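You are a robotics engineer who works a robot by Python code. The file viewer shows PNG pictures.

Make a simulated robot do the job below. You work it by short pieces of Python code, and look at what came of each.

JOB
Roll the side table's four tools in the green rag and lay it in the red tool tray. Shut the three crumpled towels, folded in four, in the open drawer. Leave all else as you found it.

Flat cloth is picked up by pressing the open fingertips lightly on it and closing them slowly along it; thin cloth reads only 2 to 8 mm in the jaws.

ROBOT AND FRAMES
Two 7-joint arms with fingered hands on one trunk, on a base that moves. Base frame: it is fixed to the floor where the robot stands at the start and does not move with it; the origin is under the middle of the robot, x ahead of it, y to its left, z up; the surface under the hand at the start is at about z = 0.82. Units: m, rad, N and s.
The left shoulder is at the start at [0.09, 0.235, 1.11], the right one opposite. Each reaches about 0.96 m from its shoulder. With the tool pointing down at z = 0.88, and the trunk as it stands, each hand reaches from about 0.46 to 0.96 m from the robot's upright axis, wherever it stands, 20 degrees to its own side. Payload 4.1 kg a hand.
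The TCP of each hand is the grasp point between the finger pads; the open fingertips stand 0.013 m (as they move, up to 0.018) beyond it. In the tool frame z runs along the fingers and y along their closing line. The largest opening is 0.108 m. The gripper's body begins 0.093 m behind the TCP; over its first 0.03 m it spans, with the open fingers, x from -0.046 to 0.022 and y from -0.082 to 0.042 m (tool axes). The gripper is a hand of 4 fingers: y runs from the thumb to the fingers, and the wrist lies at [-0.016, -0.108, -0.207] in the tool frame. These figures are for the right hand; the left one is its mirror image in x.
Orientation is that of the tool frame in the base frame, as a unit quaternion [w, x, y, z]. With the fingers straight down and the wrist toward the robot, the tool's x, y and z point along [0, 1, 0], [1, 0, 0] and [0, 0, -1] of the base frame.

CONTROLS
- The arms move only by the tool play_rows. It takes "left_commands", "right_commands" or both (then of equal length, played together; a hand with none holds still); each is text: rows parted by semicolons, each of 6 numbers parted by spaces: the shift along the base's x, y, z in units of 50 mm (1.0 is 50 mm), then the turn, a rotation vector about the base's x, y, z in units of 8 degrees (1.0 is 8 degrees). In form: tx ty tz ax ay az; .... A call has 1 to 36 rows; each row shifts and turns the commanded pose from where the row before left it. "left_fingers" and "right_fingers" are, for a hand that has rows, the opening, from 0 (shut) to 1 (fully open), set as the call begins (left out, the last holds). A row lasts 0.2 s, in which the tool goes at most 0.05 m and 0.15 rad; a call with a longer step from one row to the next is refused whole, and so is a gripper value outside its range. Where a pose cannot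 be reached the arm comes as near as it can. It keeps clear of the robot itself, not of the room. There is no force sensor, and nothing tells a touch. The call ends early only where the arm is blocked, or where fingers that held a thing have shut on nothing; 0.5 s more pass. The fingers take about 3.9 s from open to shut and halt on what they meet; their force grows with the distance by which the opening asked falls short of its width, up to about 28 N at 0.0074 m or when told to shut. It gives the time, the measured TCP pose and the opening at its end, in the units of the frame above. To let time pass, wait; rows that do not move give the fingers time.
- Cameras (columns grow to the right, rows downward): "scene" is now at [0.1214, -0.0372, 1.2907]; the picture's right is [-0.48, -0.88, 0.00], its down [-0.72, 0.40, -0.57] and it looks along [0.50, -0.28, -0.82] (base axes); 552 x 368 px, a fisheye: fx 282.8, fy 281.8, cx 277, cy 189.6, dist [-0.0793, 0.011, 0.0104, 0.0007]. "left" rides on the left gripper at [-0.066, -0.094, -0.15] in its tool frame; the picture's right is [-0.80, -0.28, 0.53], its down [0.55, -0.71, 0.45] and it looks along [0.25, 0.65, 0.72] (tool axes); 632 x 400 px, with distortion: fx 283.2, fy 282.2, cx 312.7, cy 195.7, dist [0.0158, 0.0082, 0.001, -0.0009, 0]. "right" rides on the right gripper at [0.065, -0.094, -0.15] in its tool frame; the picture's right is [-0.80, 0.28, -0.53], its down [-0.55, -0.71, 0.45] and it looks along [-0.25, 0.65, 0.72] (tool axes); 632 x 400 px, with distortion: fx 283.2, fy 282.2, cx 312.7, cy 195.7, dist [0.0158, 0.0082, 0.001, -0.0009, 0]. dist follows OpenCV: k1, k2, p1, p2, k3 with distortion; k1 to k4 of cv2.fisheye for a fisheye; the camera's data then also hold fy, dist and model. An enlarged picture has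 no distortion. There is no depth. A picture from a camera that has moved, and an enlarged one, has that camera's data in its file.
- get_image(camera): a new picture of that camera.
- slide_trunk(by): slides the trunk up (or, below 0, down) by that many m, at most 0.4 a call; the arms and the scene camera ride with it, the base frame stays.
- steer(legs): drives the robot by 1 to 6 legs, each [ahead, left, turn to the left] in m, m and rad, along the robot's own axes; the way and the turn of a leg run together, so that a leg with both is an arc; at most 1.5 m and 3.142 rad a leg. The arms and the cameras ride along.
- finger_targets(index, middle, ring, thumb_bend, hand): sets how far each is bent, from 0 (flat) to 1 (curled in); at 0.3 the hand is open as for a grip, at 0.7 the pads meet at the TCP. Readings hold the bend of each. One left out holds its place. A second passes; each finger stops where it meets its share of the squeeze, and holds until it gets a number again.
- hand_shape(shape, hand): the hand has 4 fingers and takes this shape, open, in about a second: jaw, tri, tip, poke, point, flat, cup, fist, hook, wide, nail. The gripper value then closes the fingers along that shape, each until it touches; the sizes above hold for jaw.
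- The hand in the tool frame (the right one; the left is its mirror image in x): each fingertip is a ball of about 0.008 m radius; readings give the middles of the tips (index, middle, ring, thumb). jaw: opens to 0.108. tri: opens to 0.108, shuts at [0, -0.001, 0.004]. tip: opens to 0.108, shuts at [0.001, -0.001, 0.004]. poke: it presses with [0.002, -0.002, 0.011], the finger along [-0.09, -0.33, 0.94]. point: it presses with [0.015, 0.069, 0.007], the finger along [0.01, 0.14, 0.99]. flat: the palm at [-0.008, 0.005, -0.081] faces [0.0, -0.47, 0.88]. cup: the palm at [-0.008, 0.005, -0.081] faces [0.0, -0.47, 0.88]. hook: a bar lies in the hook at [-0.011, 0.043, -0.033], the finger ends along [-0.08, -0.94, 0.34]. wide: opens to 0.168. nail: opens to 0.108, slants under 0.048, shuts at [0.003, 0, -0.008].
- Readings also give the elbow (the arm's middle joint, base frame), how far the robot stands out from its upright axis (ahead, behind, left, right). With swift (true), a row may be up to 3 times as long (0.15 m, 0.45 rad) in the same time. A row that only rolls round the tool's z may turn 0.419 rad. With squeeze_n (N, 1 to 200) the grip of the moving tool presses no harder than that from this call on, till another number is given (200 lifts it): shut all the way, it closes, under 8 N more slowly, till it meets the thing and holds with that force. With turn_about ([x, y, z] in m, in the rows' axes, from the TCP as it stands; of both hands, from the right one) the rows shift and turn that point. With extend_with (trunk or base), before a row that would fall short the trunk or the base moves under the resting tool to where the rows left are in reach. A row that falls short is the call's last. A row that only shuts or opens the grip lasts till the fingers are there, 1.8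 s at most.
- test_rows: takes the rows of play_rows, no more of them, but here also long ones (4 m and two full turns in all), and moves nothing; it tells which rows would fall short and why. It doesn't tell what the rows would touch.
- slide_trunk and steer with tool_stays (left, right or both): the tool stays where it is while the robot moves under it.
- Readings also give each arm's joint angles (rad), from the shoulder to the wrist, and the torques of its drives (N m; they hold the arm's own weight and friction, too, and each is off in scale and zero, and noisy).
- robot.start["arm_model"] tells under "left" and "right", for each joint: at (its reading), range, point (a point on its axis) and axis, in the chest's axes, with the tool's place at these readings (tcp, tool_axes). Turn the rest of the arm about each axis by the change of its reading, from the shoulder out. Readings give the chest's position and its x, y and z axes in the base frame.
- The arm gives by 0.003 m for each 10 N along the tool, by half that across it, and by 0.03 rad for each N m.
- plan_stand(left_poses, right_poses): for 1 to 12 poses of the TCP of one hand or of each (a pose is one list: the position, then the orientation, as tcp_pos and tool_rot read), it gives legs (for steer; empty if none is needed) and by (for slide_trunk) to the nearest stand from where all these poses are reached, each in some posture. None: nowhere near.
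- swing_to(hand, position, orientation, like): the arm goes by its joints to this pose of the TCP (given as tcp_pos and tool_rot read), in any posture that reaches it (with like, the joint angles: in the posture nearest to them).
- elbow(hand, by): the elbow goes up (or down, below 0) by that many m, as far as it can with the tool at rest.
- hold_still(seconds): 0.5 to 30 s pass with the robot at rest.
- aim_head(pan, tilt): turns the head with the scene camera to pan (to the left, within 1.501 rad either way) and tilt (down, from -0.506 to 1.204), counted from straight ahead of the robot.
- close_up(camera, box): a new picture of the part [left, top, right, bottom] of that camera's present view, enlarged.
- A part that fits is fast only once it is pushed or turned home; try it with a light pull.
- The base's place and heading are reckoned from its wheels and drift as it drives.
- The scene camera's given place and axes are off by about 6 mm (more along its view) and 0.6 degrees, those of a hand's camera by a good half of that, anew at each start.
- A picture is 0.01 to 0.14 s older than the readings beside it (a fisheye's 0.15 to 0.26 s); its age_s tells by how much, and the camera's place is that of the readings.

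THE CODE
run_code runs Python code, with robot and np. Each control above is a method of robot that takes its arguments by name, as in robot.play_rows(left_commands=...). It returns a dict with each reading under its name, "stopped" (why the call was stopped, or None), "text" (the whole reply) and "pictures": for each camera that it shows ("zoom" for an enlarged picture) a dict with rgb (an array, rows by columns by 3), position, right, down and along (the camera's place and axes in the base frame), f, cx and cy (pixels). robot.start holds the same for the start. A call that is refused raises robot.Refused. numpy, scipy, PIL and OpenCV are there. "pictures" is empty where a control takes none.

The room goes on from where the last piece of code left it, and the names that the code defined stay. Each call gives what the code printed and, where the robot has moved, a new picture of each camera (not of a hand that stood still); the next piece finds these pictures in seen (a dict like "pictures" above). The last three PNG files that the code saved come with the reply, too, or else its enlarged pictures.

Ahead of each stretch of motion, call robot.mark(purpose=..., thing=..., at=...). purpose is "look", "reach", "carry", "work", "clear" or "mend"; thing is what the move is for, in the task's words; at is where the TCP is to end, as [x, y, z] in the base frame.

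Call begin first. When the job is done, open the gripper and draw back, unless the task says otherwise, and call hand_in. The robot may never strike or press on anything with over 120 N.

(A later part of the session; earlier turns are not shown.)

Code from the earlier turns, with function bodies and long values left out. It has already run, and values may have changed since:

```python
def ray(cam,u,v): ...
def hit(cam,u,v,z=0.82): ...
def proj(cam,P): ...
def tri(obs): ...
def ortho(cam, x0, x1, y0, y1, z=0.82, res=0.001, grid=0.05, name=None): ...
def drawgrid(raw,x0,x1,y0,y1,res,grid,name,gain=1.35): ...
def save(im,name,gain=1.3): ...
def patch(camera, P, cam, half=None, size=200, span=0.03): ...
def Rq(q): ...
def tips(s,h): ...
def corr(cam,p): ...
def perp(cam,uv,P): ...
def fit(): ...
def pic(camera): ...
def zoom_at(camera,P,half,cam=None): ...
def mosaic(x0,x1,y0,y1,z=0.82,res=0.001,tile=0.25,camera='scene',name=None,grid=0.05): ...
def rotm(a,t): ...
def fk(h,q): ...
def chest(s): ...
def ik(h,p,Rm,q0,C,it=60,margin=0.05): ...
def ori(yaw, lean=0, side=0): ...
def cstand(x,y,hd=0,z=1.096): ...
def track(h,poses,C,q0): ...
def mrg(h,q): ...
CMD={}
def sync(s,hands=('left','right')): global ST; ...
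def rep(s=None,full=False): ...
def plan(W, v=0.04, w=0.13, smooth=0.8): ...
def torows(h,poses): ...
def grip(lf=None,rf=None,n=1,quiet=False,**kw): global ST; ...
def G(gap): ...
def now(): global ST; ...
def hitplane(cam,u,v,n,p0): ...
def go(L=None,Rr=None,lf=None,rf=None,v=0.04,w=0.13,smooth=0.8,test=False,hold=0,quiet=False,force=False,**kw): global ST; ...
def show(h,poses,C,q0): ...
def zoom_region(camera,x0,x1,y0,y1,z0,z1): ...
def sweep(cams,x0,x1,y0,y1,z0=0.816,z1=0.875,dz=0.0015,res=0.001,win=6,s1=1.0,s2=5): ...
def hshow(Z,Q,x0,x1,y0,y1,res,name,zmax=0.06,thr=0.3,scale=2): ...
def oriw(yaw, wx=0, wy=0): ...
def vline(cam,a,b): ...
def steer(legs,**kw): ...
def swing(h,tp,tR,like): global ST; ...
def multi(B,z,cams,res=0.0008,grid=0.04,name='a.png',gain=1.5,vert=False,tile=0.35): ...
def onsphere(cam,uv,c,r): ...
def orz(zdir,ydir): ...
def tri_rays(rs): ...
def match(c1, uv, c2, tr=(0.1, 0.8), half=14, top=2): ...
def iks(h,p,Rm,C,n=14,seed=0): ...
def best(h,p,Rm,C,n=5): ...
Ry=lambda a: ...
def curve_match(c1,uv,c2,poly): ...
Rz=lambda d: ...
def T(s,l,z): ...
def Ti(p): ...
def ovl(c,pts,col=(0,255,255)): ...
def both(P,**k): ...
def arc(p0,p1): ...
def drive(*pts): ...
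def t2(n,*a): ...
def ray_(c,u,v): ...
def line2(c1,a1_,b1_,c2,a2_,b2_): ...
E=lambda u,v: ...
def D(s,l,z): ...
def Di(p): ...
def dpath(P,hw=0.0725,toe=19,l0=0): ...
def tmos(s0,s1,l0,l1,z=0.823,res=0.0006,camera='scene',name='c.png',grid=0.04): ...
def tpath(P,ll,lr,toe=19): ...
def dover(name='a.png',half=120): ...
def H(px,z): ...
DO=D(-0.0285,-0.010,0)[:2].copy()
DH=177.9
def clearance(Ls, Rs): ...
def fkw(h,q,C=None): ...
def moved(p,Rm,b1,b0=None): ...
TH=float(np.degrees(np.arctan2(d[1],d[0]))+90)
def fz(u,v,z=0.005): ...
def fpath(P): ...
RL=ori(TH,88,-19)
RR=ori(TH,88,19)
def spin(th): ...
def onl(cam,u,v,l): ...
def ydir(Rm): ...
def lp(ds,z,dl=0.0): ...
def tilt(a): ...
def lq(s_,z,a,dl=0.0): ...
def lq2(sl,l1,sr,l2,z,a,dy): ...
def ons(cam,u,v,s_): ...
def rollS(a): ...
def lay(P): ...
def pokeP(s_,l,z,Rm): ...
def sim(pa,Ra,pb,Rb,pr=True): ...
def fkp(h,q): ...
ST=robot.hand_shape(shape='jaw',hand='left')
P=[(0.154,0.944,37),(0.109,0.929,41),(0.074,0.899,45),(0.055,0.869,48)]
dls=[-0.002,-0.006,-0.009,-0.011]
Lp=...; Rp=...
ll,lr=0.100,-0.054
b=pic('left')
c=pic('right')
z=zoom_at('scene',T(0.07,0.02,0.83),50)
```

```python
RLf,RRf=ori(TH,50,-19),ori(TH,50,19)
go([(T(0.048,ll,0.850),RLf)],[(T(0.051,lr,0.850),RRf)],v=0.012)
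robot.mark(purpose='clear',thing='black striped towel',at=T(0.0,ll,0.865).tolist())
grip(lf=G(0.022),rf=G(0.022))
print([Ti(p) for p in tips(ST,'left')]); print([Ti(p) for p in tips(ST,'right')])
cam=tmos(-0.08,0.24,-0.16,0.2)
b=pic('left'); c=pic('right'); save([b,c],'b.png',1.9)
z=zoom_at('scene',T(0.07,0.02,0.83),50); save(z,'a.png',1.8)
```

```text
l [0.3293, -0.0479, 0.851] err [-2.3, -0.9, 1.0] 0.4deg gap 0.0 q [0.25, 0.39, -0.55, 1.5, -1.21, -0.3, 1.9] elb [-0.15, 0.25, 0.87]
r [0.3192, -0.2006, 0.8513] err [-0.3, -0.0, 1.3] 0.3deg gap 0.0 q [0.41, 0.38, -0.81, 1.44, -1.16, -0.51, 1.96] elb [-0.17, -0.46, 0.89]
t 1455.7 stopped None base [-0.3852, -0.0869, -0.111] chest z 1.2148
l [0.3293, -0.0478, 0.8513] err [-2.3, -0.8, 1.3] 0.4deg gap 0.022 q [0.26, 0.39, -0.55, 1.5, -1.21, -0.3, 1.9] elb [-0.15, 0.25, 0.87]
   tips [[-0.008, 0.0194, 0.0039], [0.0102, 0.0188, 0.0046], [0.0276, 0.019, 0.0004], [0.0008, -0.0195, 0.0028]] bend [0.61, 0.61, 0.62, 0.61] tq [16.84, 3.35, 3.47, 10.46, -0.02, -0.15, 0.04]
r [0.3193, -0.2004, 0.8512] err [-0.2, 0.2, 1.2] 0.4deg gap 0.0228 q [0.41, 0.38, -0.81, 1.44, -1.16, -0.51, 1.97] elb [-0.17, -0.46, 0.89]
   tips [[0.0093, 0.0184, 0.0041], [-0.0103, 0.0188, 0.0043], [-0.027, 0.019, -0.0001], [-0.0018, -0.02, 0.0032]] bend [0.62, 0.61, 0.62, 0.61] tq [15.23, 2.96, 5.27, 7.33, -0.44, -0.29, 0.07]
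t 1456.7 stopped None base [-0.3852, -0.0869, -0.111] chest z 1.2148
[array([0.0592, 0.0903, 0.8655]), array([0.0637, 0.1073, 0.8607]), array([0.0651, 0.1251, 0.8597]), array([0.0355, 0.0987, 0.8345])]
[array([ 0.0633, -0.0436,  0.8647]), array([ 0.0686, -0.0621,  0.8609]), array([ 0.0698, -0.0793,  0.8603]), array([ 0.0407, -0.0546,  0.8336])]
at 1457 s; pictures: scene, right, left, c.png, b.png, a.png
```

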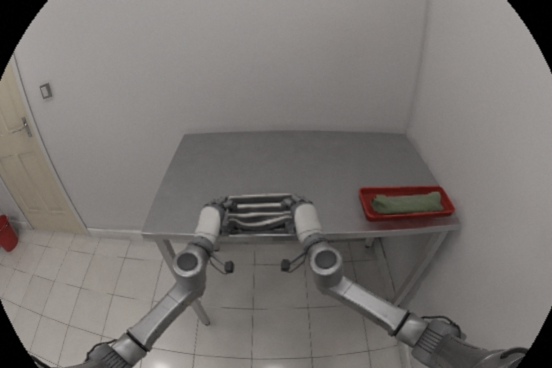

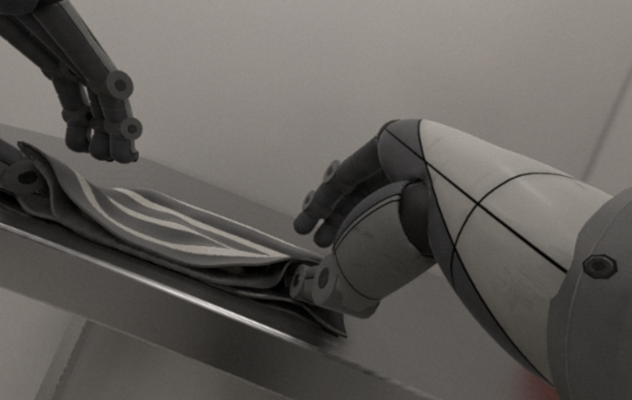

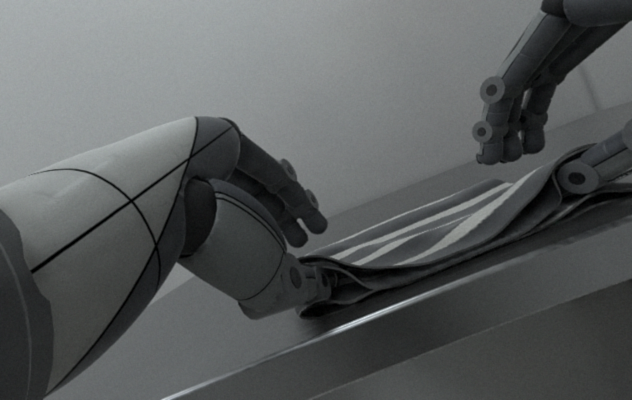

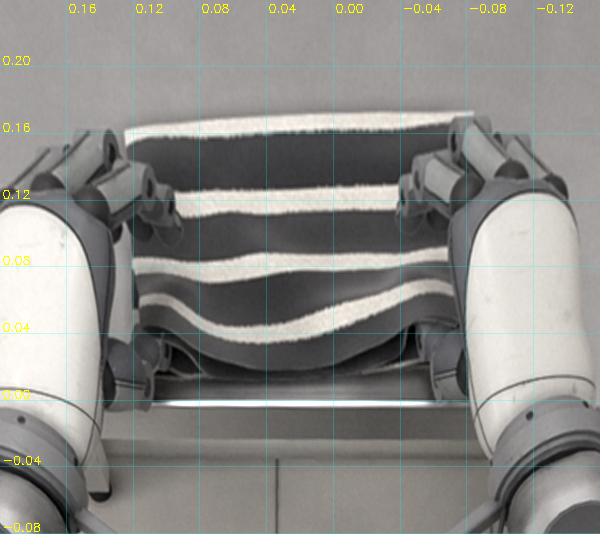

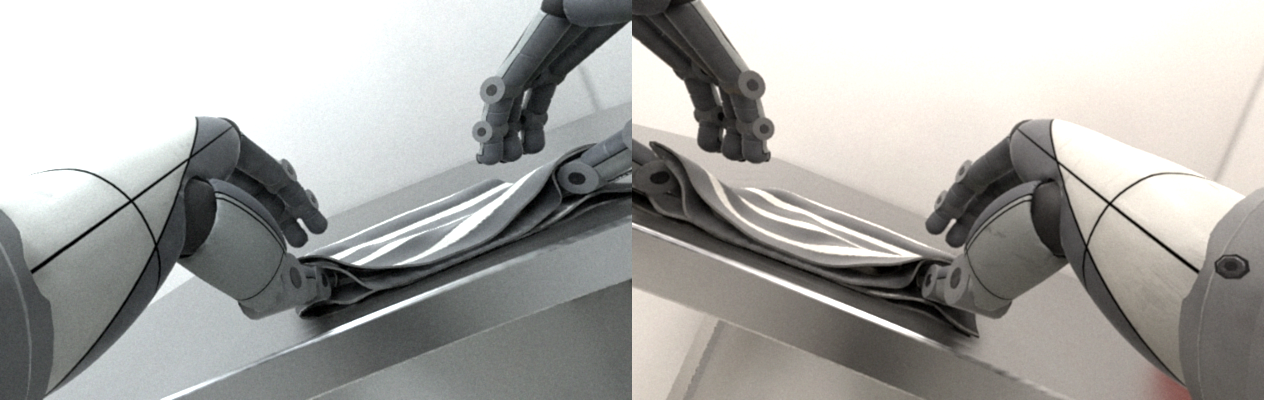

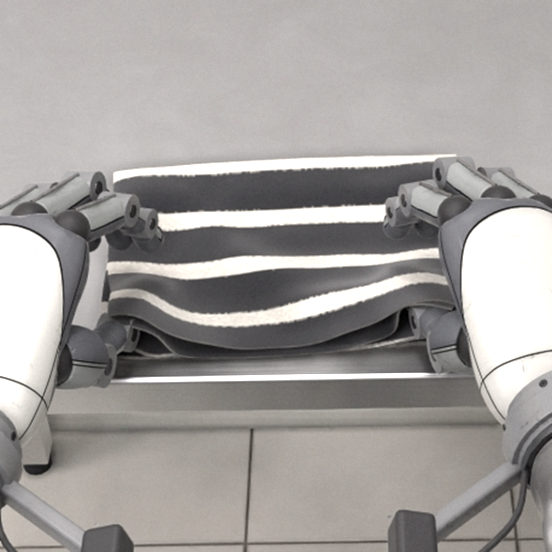

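```python
Lp=[(T(0.044,ll,0.857),RLf),(T(0.02,ll+0.003,0.860),RLf),(T(-0.005,ll+0.005,0.860),RLf)]
Rp=[(T(0.047,lr,0.857),RRf),(T(0.022,lr-0.003,0.860),RRf),(T(-0.005,lr-0.005,0.860),RRf)]
go(Lp,Rp,v=0.007,smooth=0.5)
cam=tmos(-0.08,0.24,-0.16,0.2)
b=pic('left'); c=pic('right'); save([b,c],'b.png',1.9)
z=zoom_at('scene',T(0.07,0.02,0.83),50); save(z,'a.png',1.8)
```

```text
l [0.2768, -0.0372, 0.8614] err [-2.5, -0.4, 1.4] 0.5deg gap 0.0224 q [0.16, 0.47, -0.61, 1.69, -1.1, -0.4, 1.8] elb [-0.18, 0.28, 0.87]
r [0.2627, -0.1994, 0.8613] err [-0.5, 0.7, 1.3] 0.4deg gap 0.0228 q [0.31, 0.43, -0.84, 1.64, -1.09, -0.6, 1.84] elb [-0.21, -0.48, 0.88]
t 1459.2 stopped None base [-0.3852, -0.0869, -0.111] chest z 1.2148
at 1459 s; pictures: scene, right, left, c.png, b.png, a.png
```

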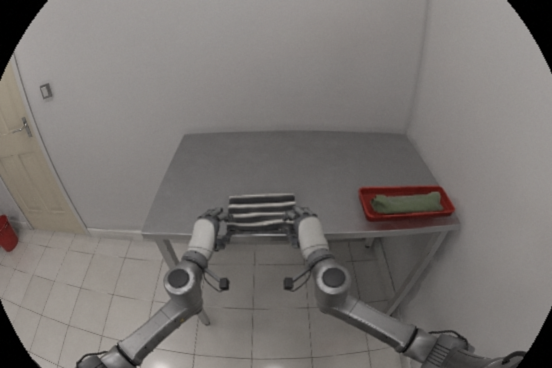

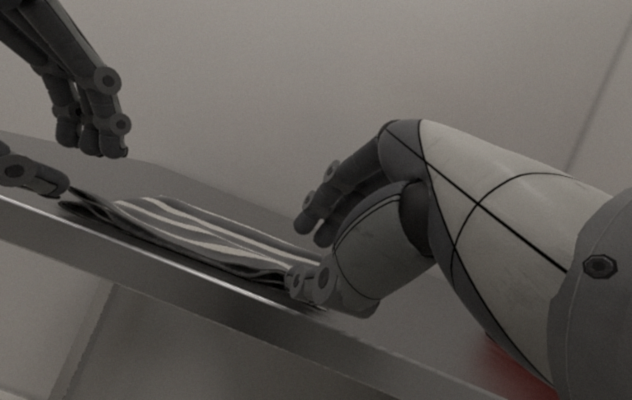

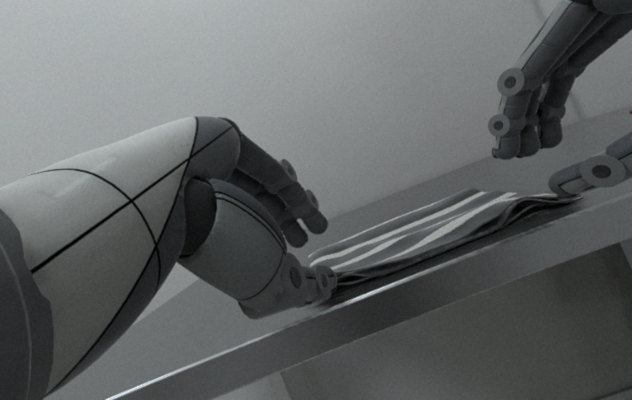

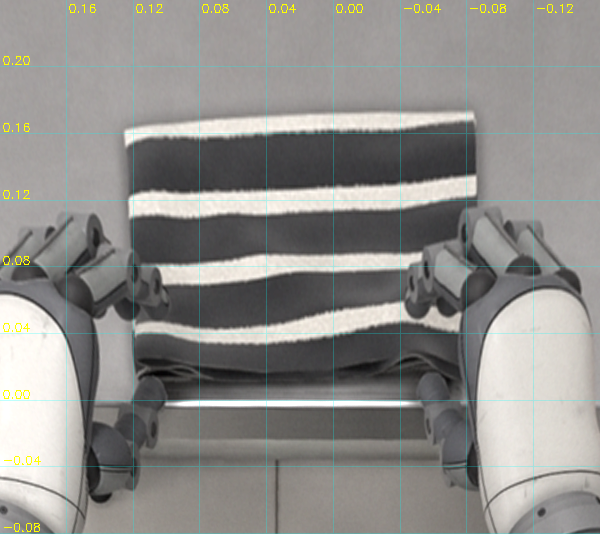

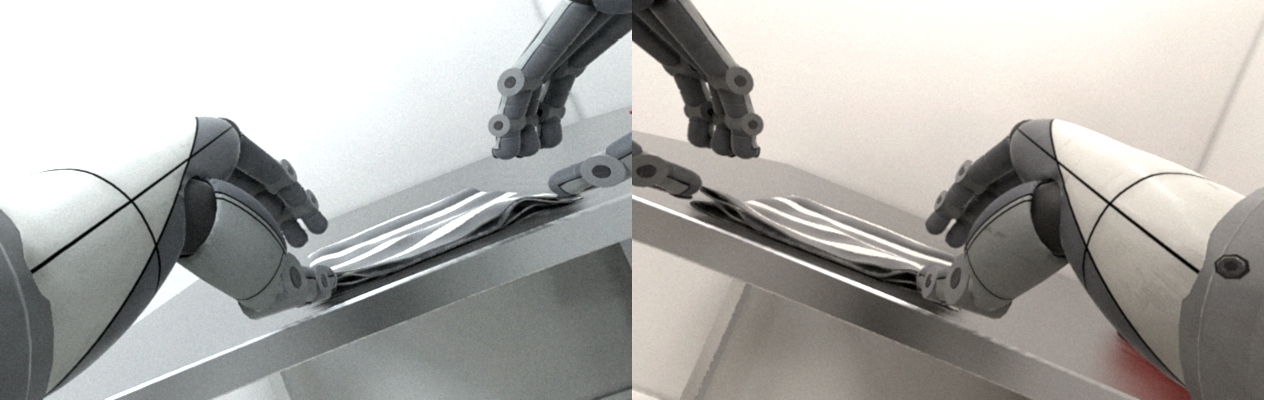

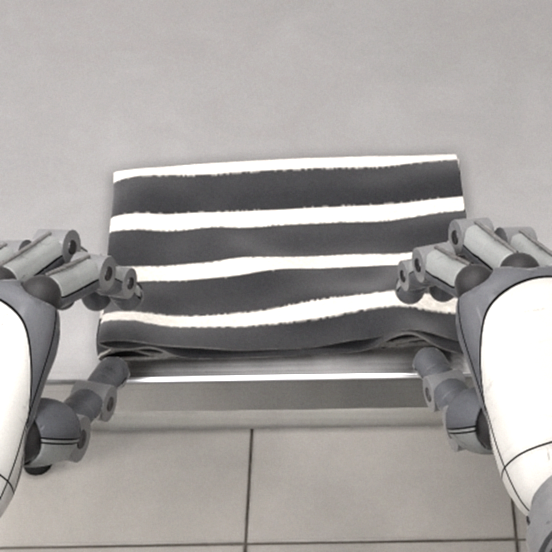

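```python
ll,lr=0.092,-0.057
robot.mark(purpose='reach',thing='black striped towel, folded in four',at=T(0.046,ll,0.807).tolist())
Lp,Rp=tpath([(-0.032,0.86,60),(-0.037,0.838,79),(-0.032,0.815,88)],ll+0.004,lr)
Lp[-1]=(T(-0.032,ll,0.815),RL)
go(Lp,Rp,v=0.014,w=0.09,lf=G(0.066),rf=G(0.066))
cam=tmos(-0.08,0.24,-0.16,0.2)
b=pic('left'); c=pic('right'); save([b,c],'b.png',2.2)
```

```text
l [0.2482, -0.0476, 0.8168] err [-3.0, -0.5, 1.8] 0.2deg gap 0.0657 q [0.3, 0.46, -0.83, 1.13, -2.3, -1.14, 2.92] elb [-0.13, 0.27, 0.89]
r [0.236, -0.1952, 0.817] err [-0.6, 0.2, 2.0] 0.3deg gap 0.0642 q [0.42, 0.37, -1.01, 1.05, -2.16, -1.2, 2.79] elb [-0.17, -0.46, 0.89]
t 1461.6 stopped None base [-0.3852, -0.0869, -0.111] chest z 1.2144
at 1462 s; pictures: scene, right, left, c.png, b.png
```

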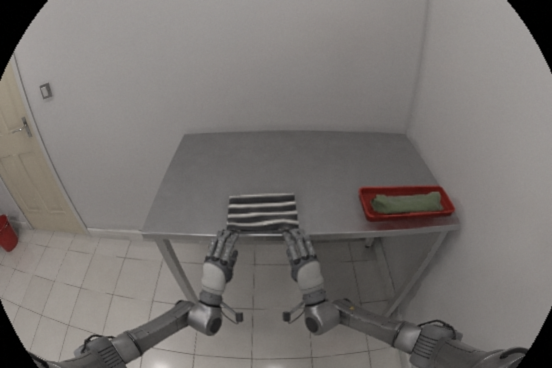

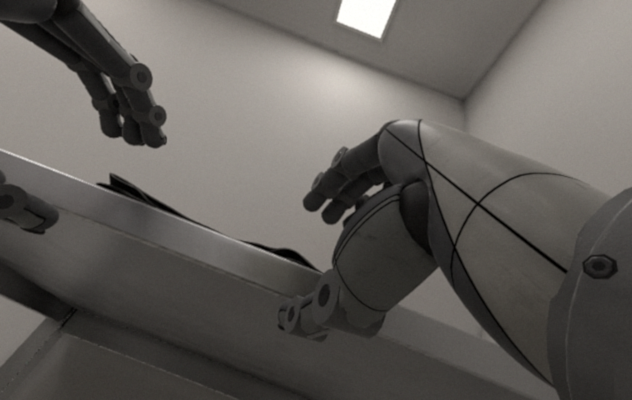

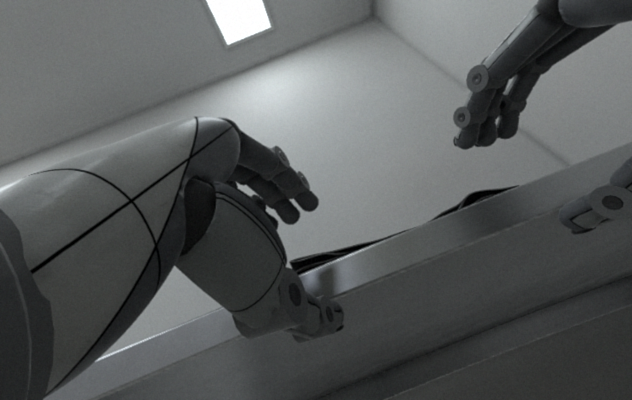

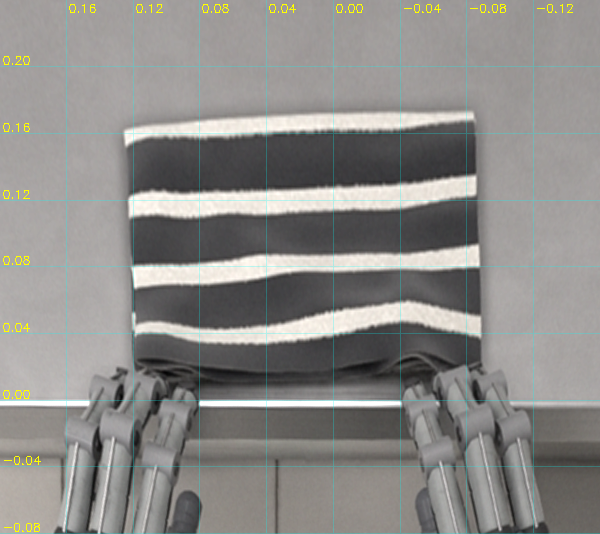

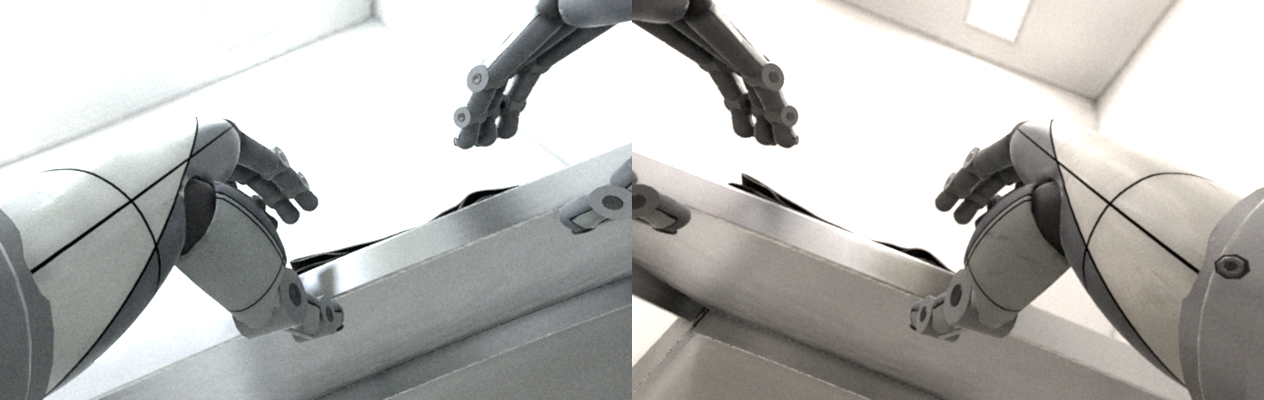

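```python
print(Ti(b['position']),Ti(c['position']))
for u,v in [(480,335),(600,290),(400,275),(520,228)]: print(Ti(hit(b,u,v,0.796)))
for u,v in [(200,360),(120,330),(200,265)]: print(Ti(hit(c,u,v,0.796)))
print([Ti(p) for p in tips(ST,'left')]); print([Ti(p) for p in tips(ST,'right')])
print(both([(0.046,0.815),(0.046,0.807),(-0.018,0.807)],v=0.02,test=True))
for nm,cam_,(u,v) in [('top left',c,(110,175)),('top right',b,(480,190))]: print(nm,ons(cam_,u,v,0.015))
```

```text
[-0.2017  0.077   0.7295] [-0.1993 -0.0455  0.7293]
[ 0.6096 -0.1669  0.796 ]
[ 0.6211 -0.47    0.796 ]
[0.0031 0.0404 0.796 ]
[ 0.0041 -0.0509  0.796 ]
[0.6366 0.0594 0.796 ]
[0.658  0.2722 0.796 ]
[0.0026 0.0097 0.796 ]
[array([-0.0317,  0.0805,  0.8573]), array([-0.0255,  0.099 ,  0.8577]), array([-0.0231,  0.1166,  0.8578]), array([-0.032 ,  0.0939,  0.7755])]
[array([-0.0305, -0.0476,  0.8574]), array([-0.0241, -0.0643,  0.8577]), array([-0.0225, -0.0817,  0.8583]), array([-0.0298, -0.0603,  0.776 ])]
10 rows: every row is in reach
True
top left [0.015  0.1171 0.8419]
top right [ 0.015  -0.0554  0.8406]
at 1462 s; pictures: scene
```

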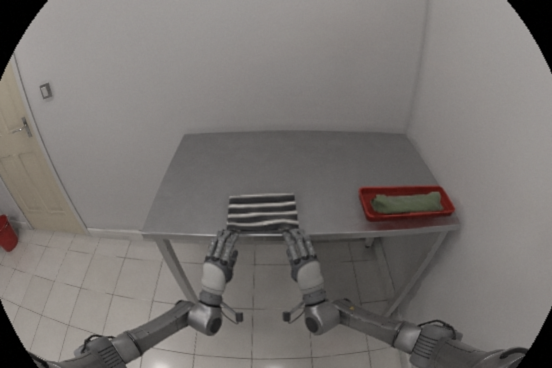

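```python
go([(T(0.048,ll,0.815),RL)],[(T(0.047,lr,0.815),RR)],v=0.02)
go([(T(0.048,ll,0.805),RL)],[(T(0.047,lr,0.805),RR)],v=0.002,lf=G(0.033),rf=G(0.033),smooth=0.4,hold=1)
rep(full=True)
print([Ti(p) for p in tips(ST,'left')]); print([Ti(p) for p in tips(ST,'right')])
robot.mark(purpose='work',thing='black striped towel: draw its edge over the table edge',at=T(-0.018,ll,0.805).tolist())
go([(T(0.026,ll,0.805),RL)],[(T(0.025,lr,0.805),RR)],v=0.006,smooth=0.4)
print([Ti(p) for p in tips(ST,'left')]); print([Ti(p) for p in tips(ST,'right')])
cam=tmos(-0.08,0.24,-0.16,0.2)
b=pic('left'); c=pic('right'); save([b,c],'b.png',2.2)
```

```text
l [0.3275, -0.0549, 0.8168] err [-3.3, 0.1, 1.8] 0.2deg gap 0.0657 q [0.56, 0.43, -1.07, 0.81, -2.07, -1.27, 3.0] elb [-0.05, 0.23, 0.92]
r [0.3146, -0.2028, 0.8164] err [-0.6, 0.4, 1.4] 0.3deg gap 0.0642 q [0.58, 0.28, -0.99, 0.74, -2.17, -1.23, 2.96] elb [-0.11, -0.42, 0.91]
t 1463.2 stopped None base [-0.3852, -0.0869, -0.111] chest z 1.2153
l [0.3286, -0.055, 0.8068] err [-2.2, -0.0, 1.8] 0.2deg gap 0.0312 q [0.64, 0.42, -1.29, 0.74, -1.86, -1.38, 3.0] elb [-0.03, 0.22, 0.94]
r [0.3148, -0.2028, 0.8064] err [-0.4, 0.4, 1.4] 0.3deg gap 0.0331 q [0.58, 0.25, -0.99, 0.67, -2.18, -1.26, 2.99] elb [-0.11, -0.41, 0.91]
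t 1465.1 stopped None base [-0.3852, -0.0869, -0.111] chest z 1.2155
l [0.3286, -0.055, 0.8068] err [-2.2, -0.0, 1.8] 0.2deg gap 0.0312 q [0.64, 0.42, -1.29, 0.74, -1.86, -1.38, 3.0] elb [-0.03, 0.22, 0.94]
   tips [[-0.0086, 0.0236, 0.0053], [0.0104, 0.0246, 0.0039], [0.0271, 0.025, 0.0008], [0.0015, -0.0248, 0.0033]] bend [0.57, 0.57, 0.57, 0.59] tq [20.57, 4.58, 3.57, 4.79, 0.78, -0.94, 0.02]
r [0.3148, -0.2028, 0.8064] err [-0.4, 0.4, 1.4] 0.3deg gap 0.0331 q [0.58, 0.25, -0.99, 0.67, -2.18, -1.26, 2.99] elb [-0.11, -0.41, 0.91]
   tips [[0.0085, 0.0245, 0.0039], [-0.0099, 0.0248, 0.0043], [-0.0269, 0.0262, 0.0003], [-0.0025, -0.0264, 0.0032]] bend [0.57, 0.57, 0.57, 0.58] tq [16.53, 2.82, 3.67, 4.62, 0.58, -0.64, 0.09]
t 1465.1 stopped None base [-0.3852, -0.0869, -0.111] chest z 1.2155
[array([0.0488, 0.082 , 0.8303]), array([0.0538, 0.1004, 0.8311]), array([0.0563, 0.1172, 0.8314]), array([0.0485, 0.092 , 0.7819])]
[array([ 0.0483, -0.0473,  0.8308]), array([ 0.0547, -0.0645,  0.831 ]), array([ 0.0565, -0.0819,  0.8324]), array([ 0.0495, -0.0581,  0.7799])]
l [0.3067, -0.0531, 0.8065] err [-2.2, -0.3, 1.5] 0.1deg gap 0.0327 q [0.6, 0.46, -1.3, 0.83, -1.86, -1.39, 2.94] elb [-0.04, 0.23, 0.93]
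r [0.2933, -0.2008, 0.807] err [-0.0, 0.2, 2.0] 0.3deg gap 0.0327 q [0.54, 0.29, -1.0, 0.78, -2.17, -1.24, 2.93] elb [-0.13, -0.42, 0.9]
t 1466.6 stopped None base [-0.3852, -0.0869, -0.111] chest z 1.2155
[array([0.0259, 0.0829, 0.8303]), array([0.0318, 0.1001, 0.8308]), array([0.0343, 0.1169, 0.8311]), array([0.0265, 0.0918, 0.7816])]
[array([ 0.0267, -0.0477,  0.8309]), array([ 0.0327, -0.0648,  0.8323]), array([ 0.0346, -0.0821,  0.8318]), array([ 0.0273, -0.0586,  0.7819])]
at 1467 s; pictures: scene, right, left, c.png, b.png
```

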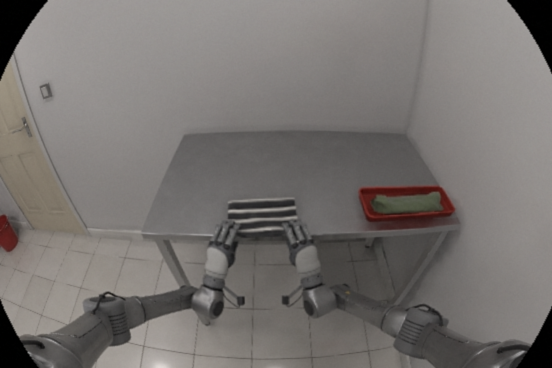

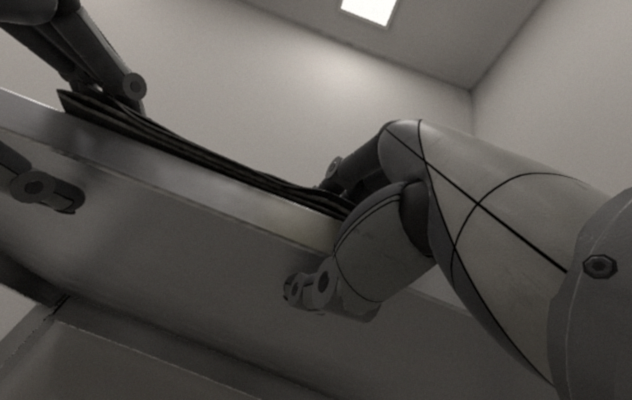

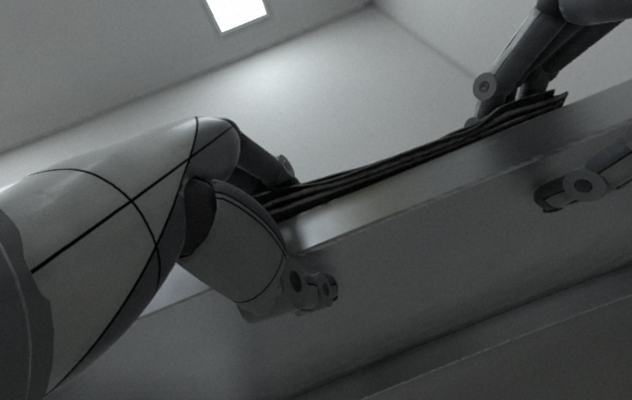

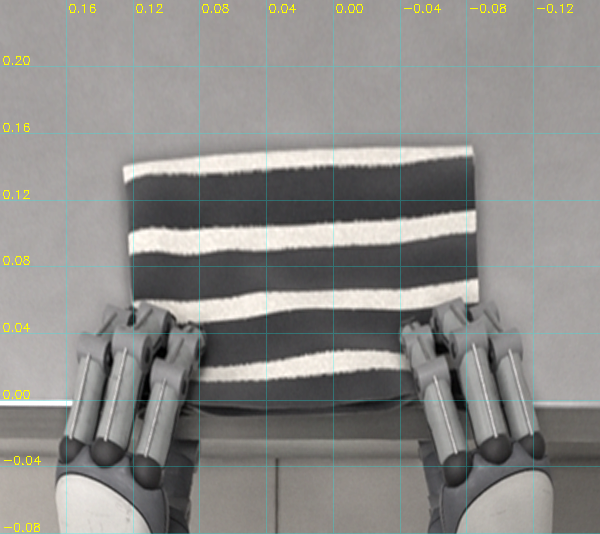

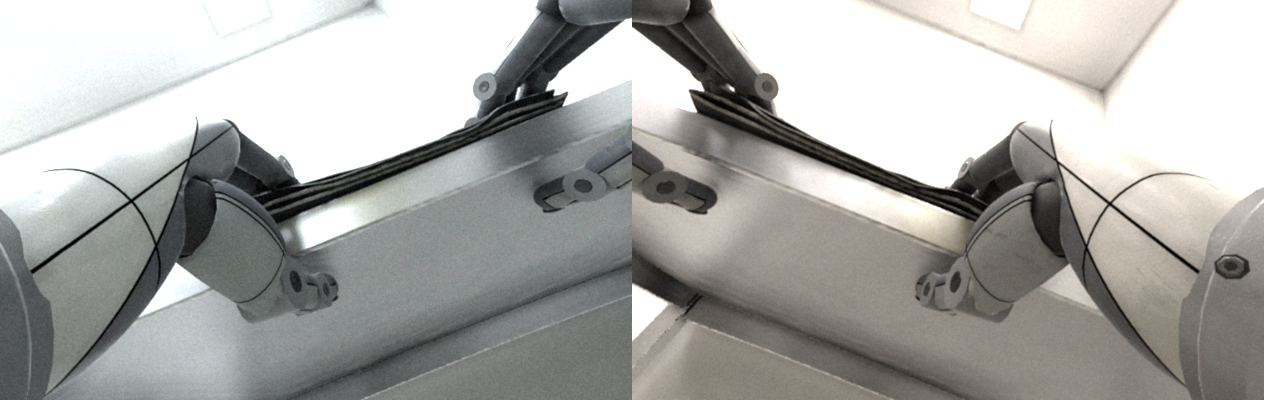

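```python
go([(T(-0.003,ll,0.805),RL)],[(T(-0.005,lr,0.805),RR)],v=0.007,smooth=0.4)
print([Ti(p) for p in tips(ST,'left')]); print([Ti(p) for p in tips(ST,'right')])
cam=tmos(-0.08,0.24,-0.16,0.2)
b=pic('left'); c=pic('right'); save([b,c],'b.png',2.2)
pl=CMD['left'][0]; pr=CMD['right'][0]
save([zoom_at('left',pr+[-0.015,0,0.008],80),zoom_at('right',pl+[-0.015,0,0.008],80)],'a.png',2.6)
```

```text
l [0.2772, -0.0499, 0.8067] err [-2.9, 0.1, 1.7] 0.1deg gap 0.0319 q [0.56, 0.5, -1.3, 0.95, -1.86, -1.4, 2.87] elb [-0.06, 0.25, 0.93]
r [0.2633, -0.1978, 0.8068] err [-0.1, 0.3, 1.8] 0.3deg gap 0.0319 q [0.48, 0.33, -1.02, 0.9, -2.16, -1.24, 2.87] elb [-0.15, -0.44, 0.9]
t 1468.3 stopped None base [-0.3852, -0.0869, -0.111] chest z 1.2155
[array([-0.0038,  0.0832,  0.8305]), array([0.0026, 0.0998, 0.8298]), array([0.0046, 0.1172, 0.8313]), array([-0.0031,  0.0922,  0.7818])]
[array([-0.0034, -0.0476,  0.8307]), array([ 0.003 , -0.0645,  0.8311]), array([ 0.0045, -0.0821,  0.8316]), array([-0.0028, -0.0585,  0.7817])]
at 1469 s; pictures: scene, right, left, c.png, b.png, a.png
```

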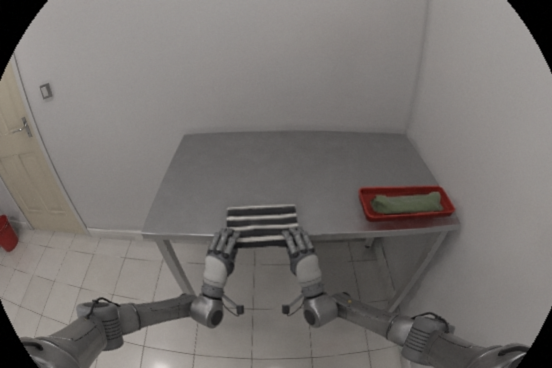

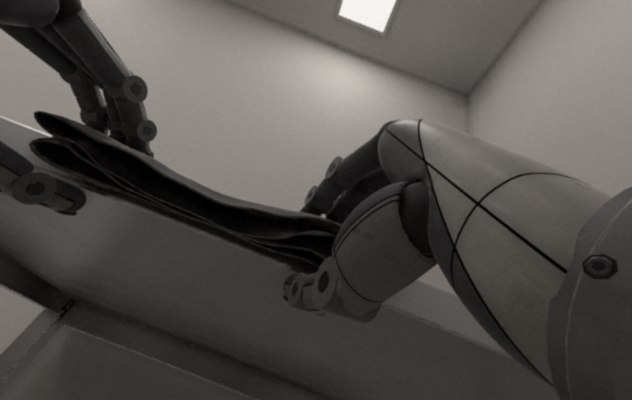

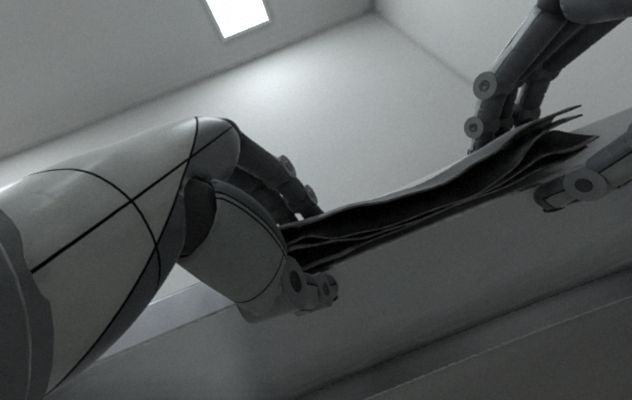

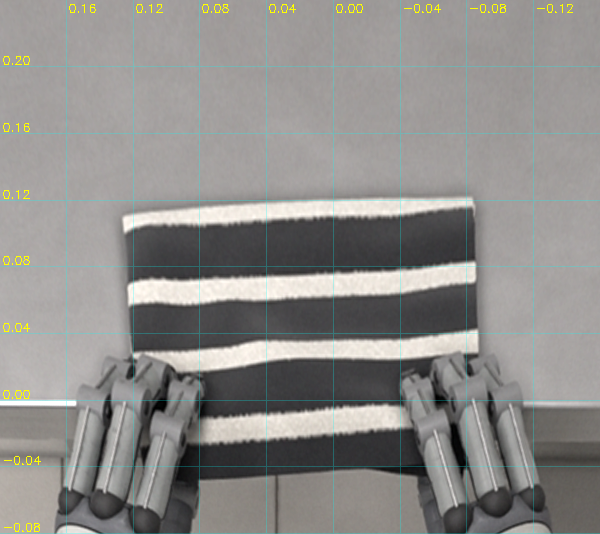

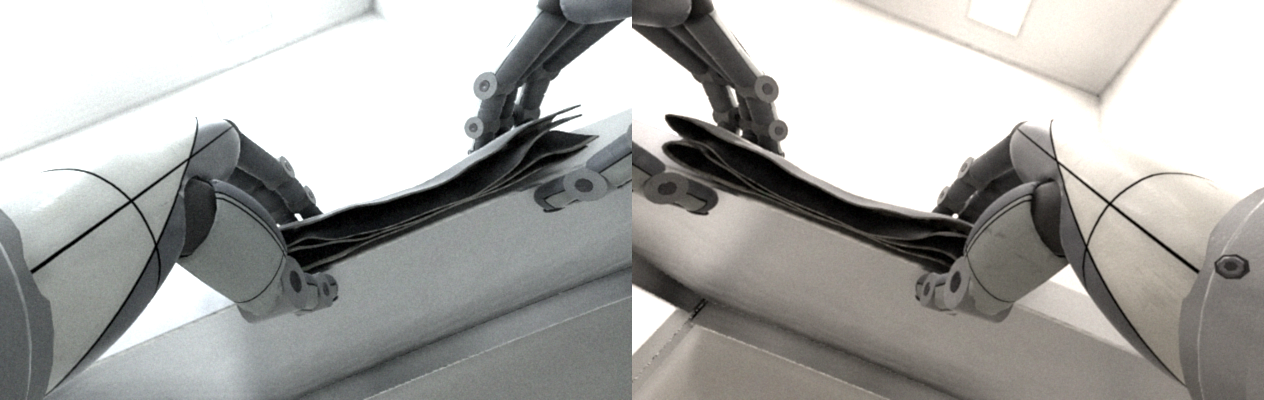

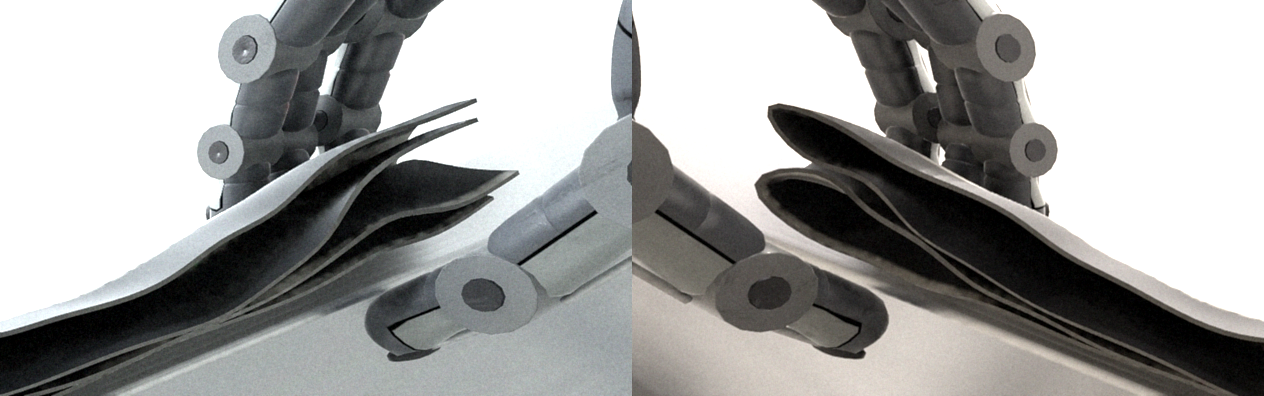

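```python
robot.mark(purpose='reach',thing='black striped towel: pinch all four layers',at=T(-0.02,lr,0.828).tolist())
go(None,[(T(-0.018,lr,0.805),RR)],v=0.006,smooth=0.3,quiet=True)
go(None,[(T(-0.0195,lr,0.815),RR),(T(-0.02,lr,0.827),RR)],v=0.004,smooth=0.3,rf=0,squeeze_n=12,hold=2)
rep(full=True)
cam=tmos(-0.08,0.24,-0.16,0.2)
pl=CMD['left'][0]; pr=CMD['right'][0]
save([zoom_at('left',pr+[-0.012,0,0.0],80),zoom_at('right',pl+[-0.015,0,0.008],90)],'a.png',2.6)
```

```text
l [0.2773, -0.0501, 0.8069] err [-2.8, -0.1, 1.9] 0.1deg gap 0.0312 q [0.56, 0.5, -1.3, 0.95, -1.87, -1.4, 2.87] elb [-0.06, 0.25, 0.93]
r [0.2482, -0.1959, 0.8279] err [-0.3, 0.7, 0.9] 0.3deg gap 0.0 q [0.44, 0.38, -1.02, 1.05, -2.13, -1.19, 2.79] elb [-0.16, -0.46, 0.9]
t 1472.1 stopped None base [-0.3852, -0.0869, -0.111] chest z 1.2155
l [0.2773, -0.0501, 0.8069] err [-2.8, -0.1, 1.9] 0.1deg gap 0.0312 q [0.56, 0.5, -1.3, 0.95, -1.87, -1.4, 2.87] elb [-0.06, 0.25, 0.93]
   tips [[-0.0084, 0.0239, 0.0046], [0.0097, 0.0236, 0.0044], [0.0271, 0.025, 0.0008], [0.0015, -0.0248, 0.0033]] bend [0.57, 0.58, 0.57, 0.59] tq [18.78, 5.2, 3.81, 5.79, 0.67, -0.8, 0.04]
r [0.2482, -0.1959, 0.8279] err [-0.3, 0.7, 0.9] 0.3deg gap 0.0 q [0.44, 0.38, -1.02, 1.05, -2.13, -1.19, 2.79] elb [-0.16, -0.46, 0.9]
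   tips [[0.0092, 0.0026, 0.0045], [-0.01, 0.0063, 0.0053], [-0.0278, 0.0025, 0.0017], [-0.0001, -0.0139, 0.0052]] bend [0.7, 0.7, 0.71, 0.7] tq [14.97, 2.62, 4.64, 5.38, 0.5, -0.93, 0.14]
t 1472.1 stopped None base [-0.3852, -0.0869, -0.111] chest z 1.2155
at 1472 s; pictures: scene, right, c.png, a.png
```

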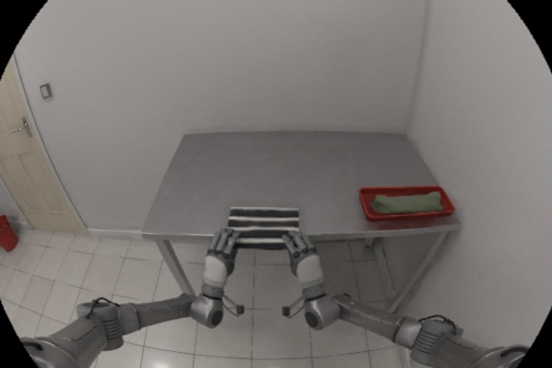

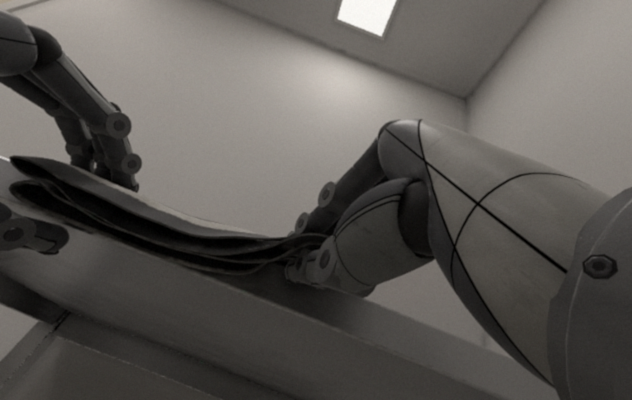

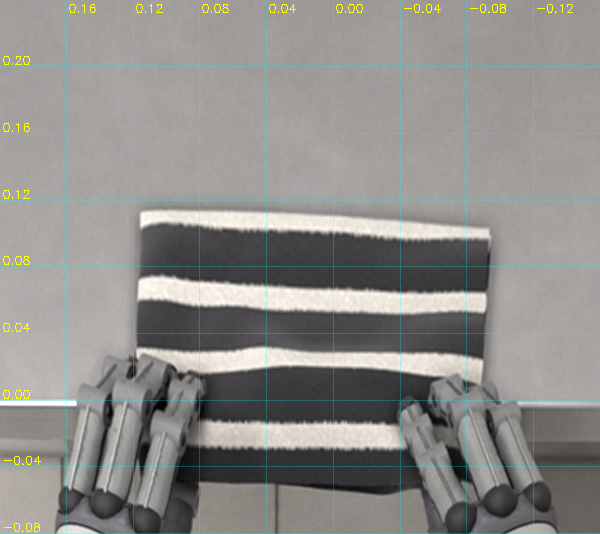

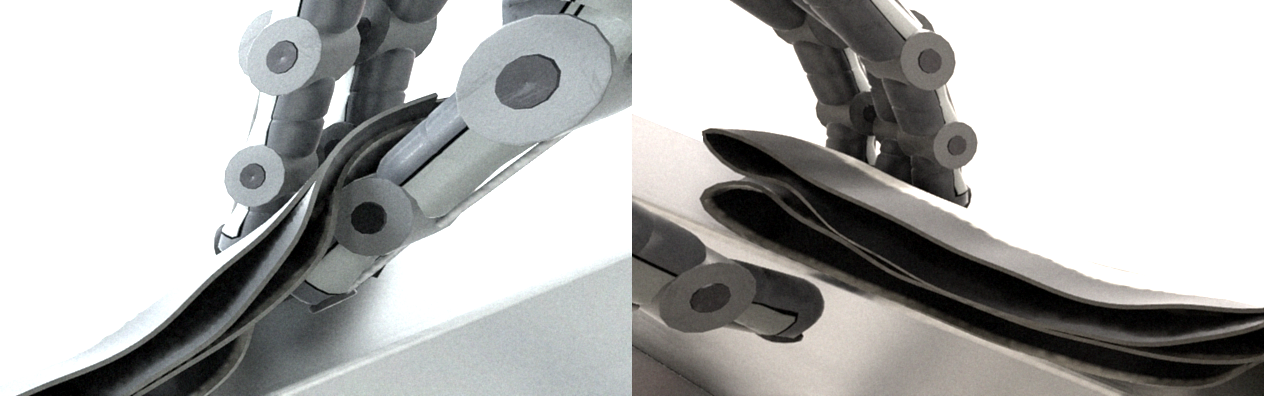

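```python
go([(T(-0.016,ll,0.805),RL)],None,v=0.006,smooth=0.3,quiet=True)
go([(T(-0.0172,ll,0.815),RL),(T(-0.0175,ll,0.826),RL)],None,v=0.004,smooth=0.3,lf=0,squeeze_n=12,hold=2)
rep(full=True)
cam=tmos(-0.08,0.24,-0.16,0.2)
pl=CMD['left'][0]; pr=CMD['right'][0]
save([zoom_at('left',pr+[-0.012,0,0.0],80),zoom_at('right',pl+[-0.012,0,0.0],80)],'a.png',2.6)
```

```text
l [0.263, -0.0487, 0.8275] err [-2.6, -0.1, 1.5] 0.1deg gap 0.0 q [0.54, 0.56, -1.3, 1.09, -1.85, -1.37, 2.79] elb [-0.06, 0.28, 0.93]
r [0.2483, -0.1958, 0.8279] err [-0.2, 0.8, 0.9] 0.3deg gap 0.0 q [0.44, 0.38, -1.02, 1.05, -2.13, -1.19, 2.79] elb [-0.16, -0.46, 0.9]
t 1475.3 stopped None base [-0.3852, -0.0869, -0.111] chest z 1.2155
l [0.263, -0.0487, 0.8275] err [-2.6, -0.1, 1.5] 0.1deg gap 0.0 q [0.54, 0.56, -1.3, 1.09, -1.85, -1.37, 2.79] elb [-0.06, 0.28, 0.93]
   tips [[-0.0096, 0.0057, 0.0046], [0.0091, 0.0049, 0.0047], [0.0265, 0.0016, -0.0003], [-0.0008, -0.0103, 0.0051]] bend [0.67, 0.7, 0.71, 0.7] tq [18.5, 5.13, 4.4, 6.14, 0.61, -0.91, 0.03]
r [0.2483, -0.1958, 0.8279] err [-0.2, 0.8, 0.9] 0.3deg gap 0.0 q [0.44, 0.38, -1.02, 1.05, -2.13, -1.19, 2.79] elb [-0.16, -0.46, 0.9]
   tips [[0.0092, 0.0026, 0.0045], [-0.01, 0.0063, 0.0053], [-0.0272, 0.003, 0.0021], [0.0, -0.0135, 0.0043]] bend [0.7, 0.7, 0.71, 0.7] tq [14.42, 3.17, 5.07, 5.66, 0.51, -0.87, 0.04]
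t 1475.3 stopped None base [-0.3852, -0.0869, -0.111] chest z 1.2155
at 1475 s; pictures: scene, left, c.png, a.png
```

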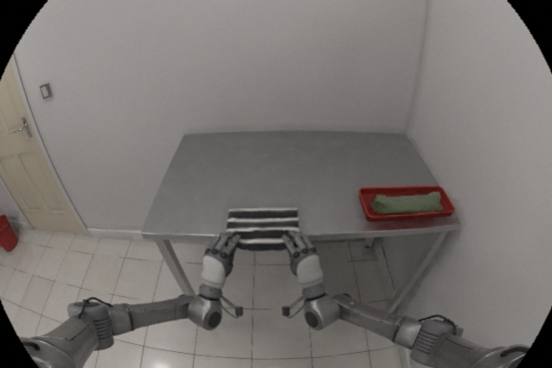

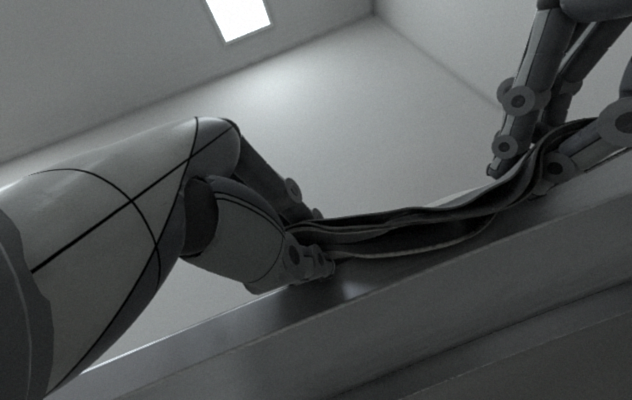

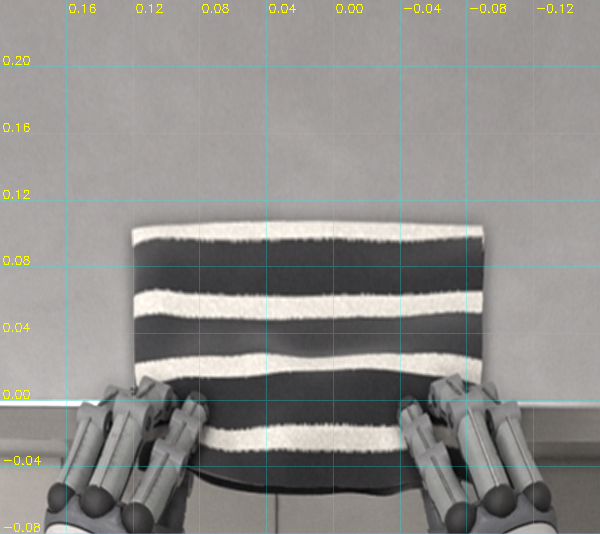

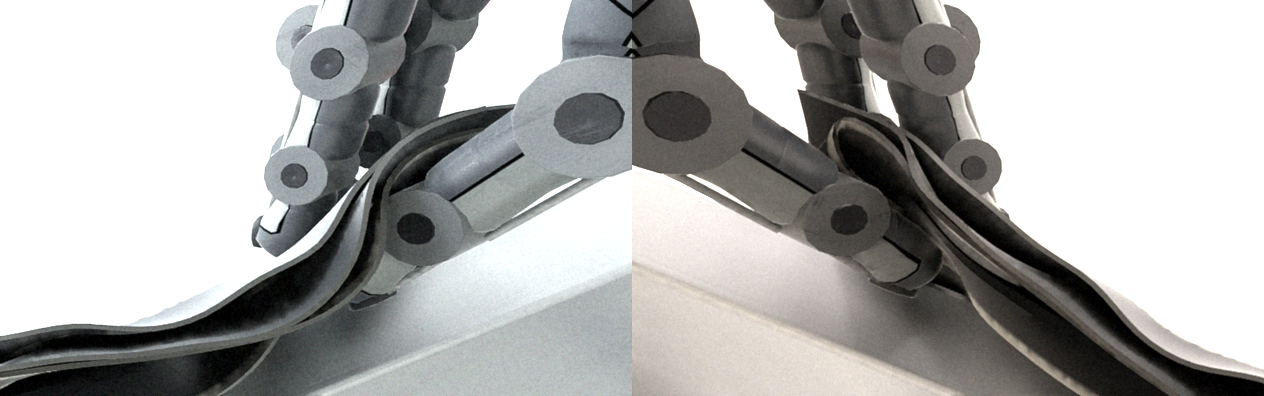

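```python
robot.mark(purpose='carry',thing='black striped towel, folded in four: to the drawer',at=[-0.80,0.56,0.43])
ll,lr=0.094,-0.059
Lp,Rp=tpath([(-0.024,0.845,84),(-0.033,0.88,72),(-0.044,0.94,56),(-0.05,1.0,45)],ll,lr)
go(Lp,Rp,v=0.02)
rep(full=True)
z=zoom_at('scene',T(-0.04,0.018,0.94),80); save(z,'c.png',1.8)
b=pic('left'); c=pic('right'); save([b,c],'b.png',1.6)
print(DO,DH)
```

```text
l [0.2312, -0.0435, 1.0018] err [-2.3, -0.1, 1.8] 0.4deg gap 0.0 q [0.63, 0.94, -1.16, 2.22, -0.57, -1.08, 1.83] elb [-0.05, 0.39, 1.04]
r [0.2181, -0.1944, 1.0019] err [-0.4, 1.2, 1.9] 0.5deg gap 0.0 q [0.41, 0.48, -0.85, 2.15, -0.51, -1.03, 1.27] elb [-0.18, -0.5, 0.9]
t 1478.0 stopped None base [-0.3852, -0.0869, -0.111] chest z 1.2145
l [0.2312, -0.0435, 1.0018] err [-2.3, -0.1, 1.8] 0.4deg gap 0.0 q [0.63, 0.94, -1.16, 2.22, -0.57, -1.08, 1.83] elb [-0.05, 0.39, 1.04]
   tips [[-0.0105, 0.0053, 0.0047], [0.0091, 0.0049, 0.0047], [0.0265, 0.0016, -0.0003], [-0.0008, -0.0103, 0.0051]] bend [0.68, 0.7, 0.72, 0.7] tq [16.78, 7.65, 6.55, 6.82, -1.04, -0.23, 0.06]
r [0.2181, -0.1944, 1.0019] err [-0.4, 1.2, 1.9] 0.5deg gap 0.0 q [0.41, 0.48, -0.85, 2.15, -0.51, -1.03, 1.27] elb [-0.18, -0.5, 0.9]
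   tips [[0.0092, 0.0026, 0.0045], [-0.0104, 0.0051, 0.0051], [-0.0273, 0.0001, 0.0006], [0.0001, -0.0146, 0.005]] bend [0.7, 0.7, 0.71, 0.7] tq [13.18, 4.15, 5.8, 6.26, -1.44, 0.33, 0.13]
t 1478.0 stopped None base [-0.3852, -0.0869, -0.111] chest z 1.2145
[-0.56839684  0.54770101] 177.9
at 1478 s; pictures: scene, right, left, c.png, b.png
```

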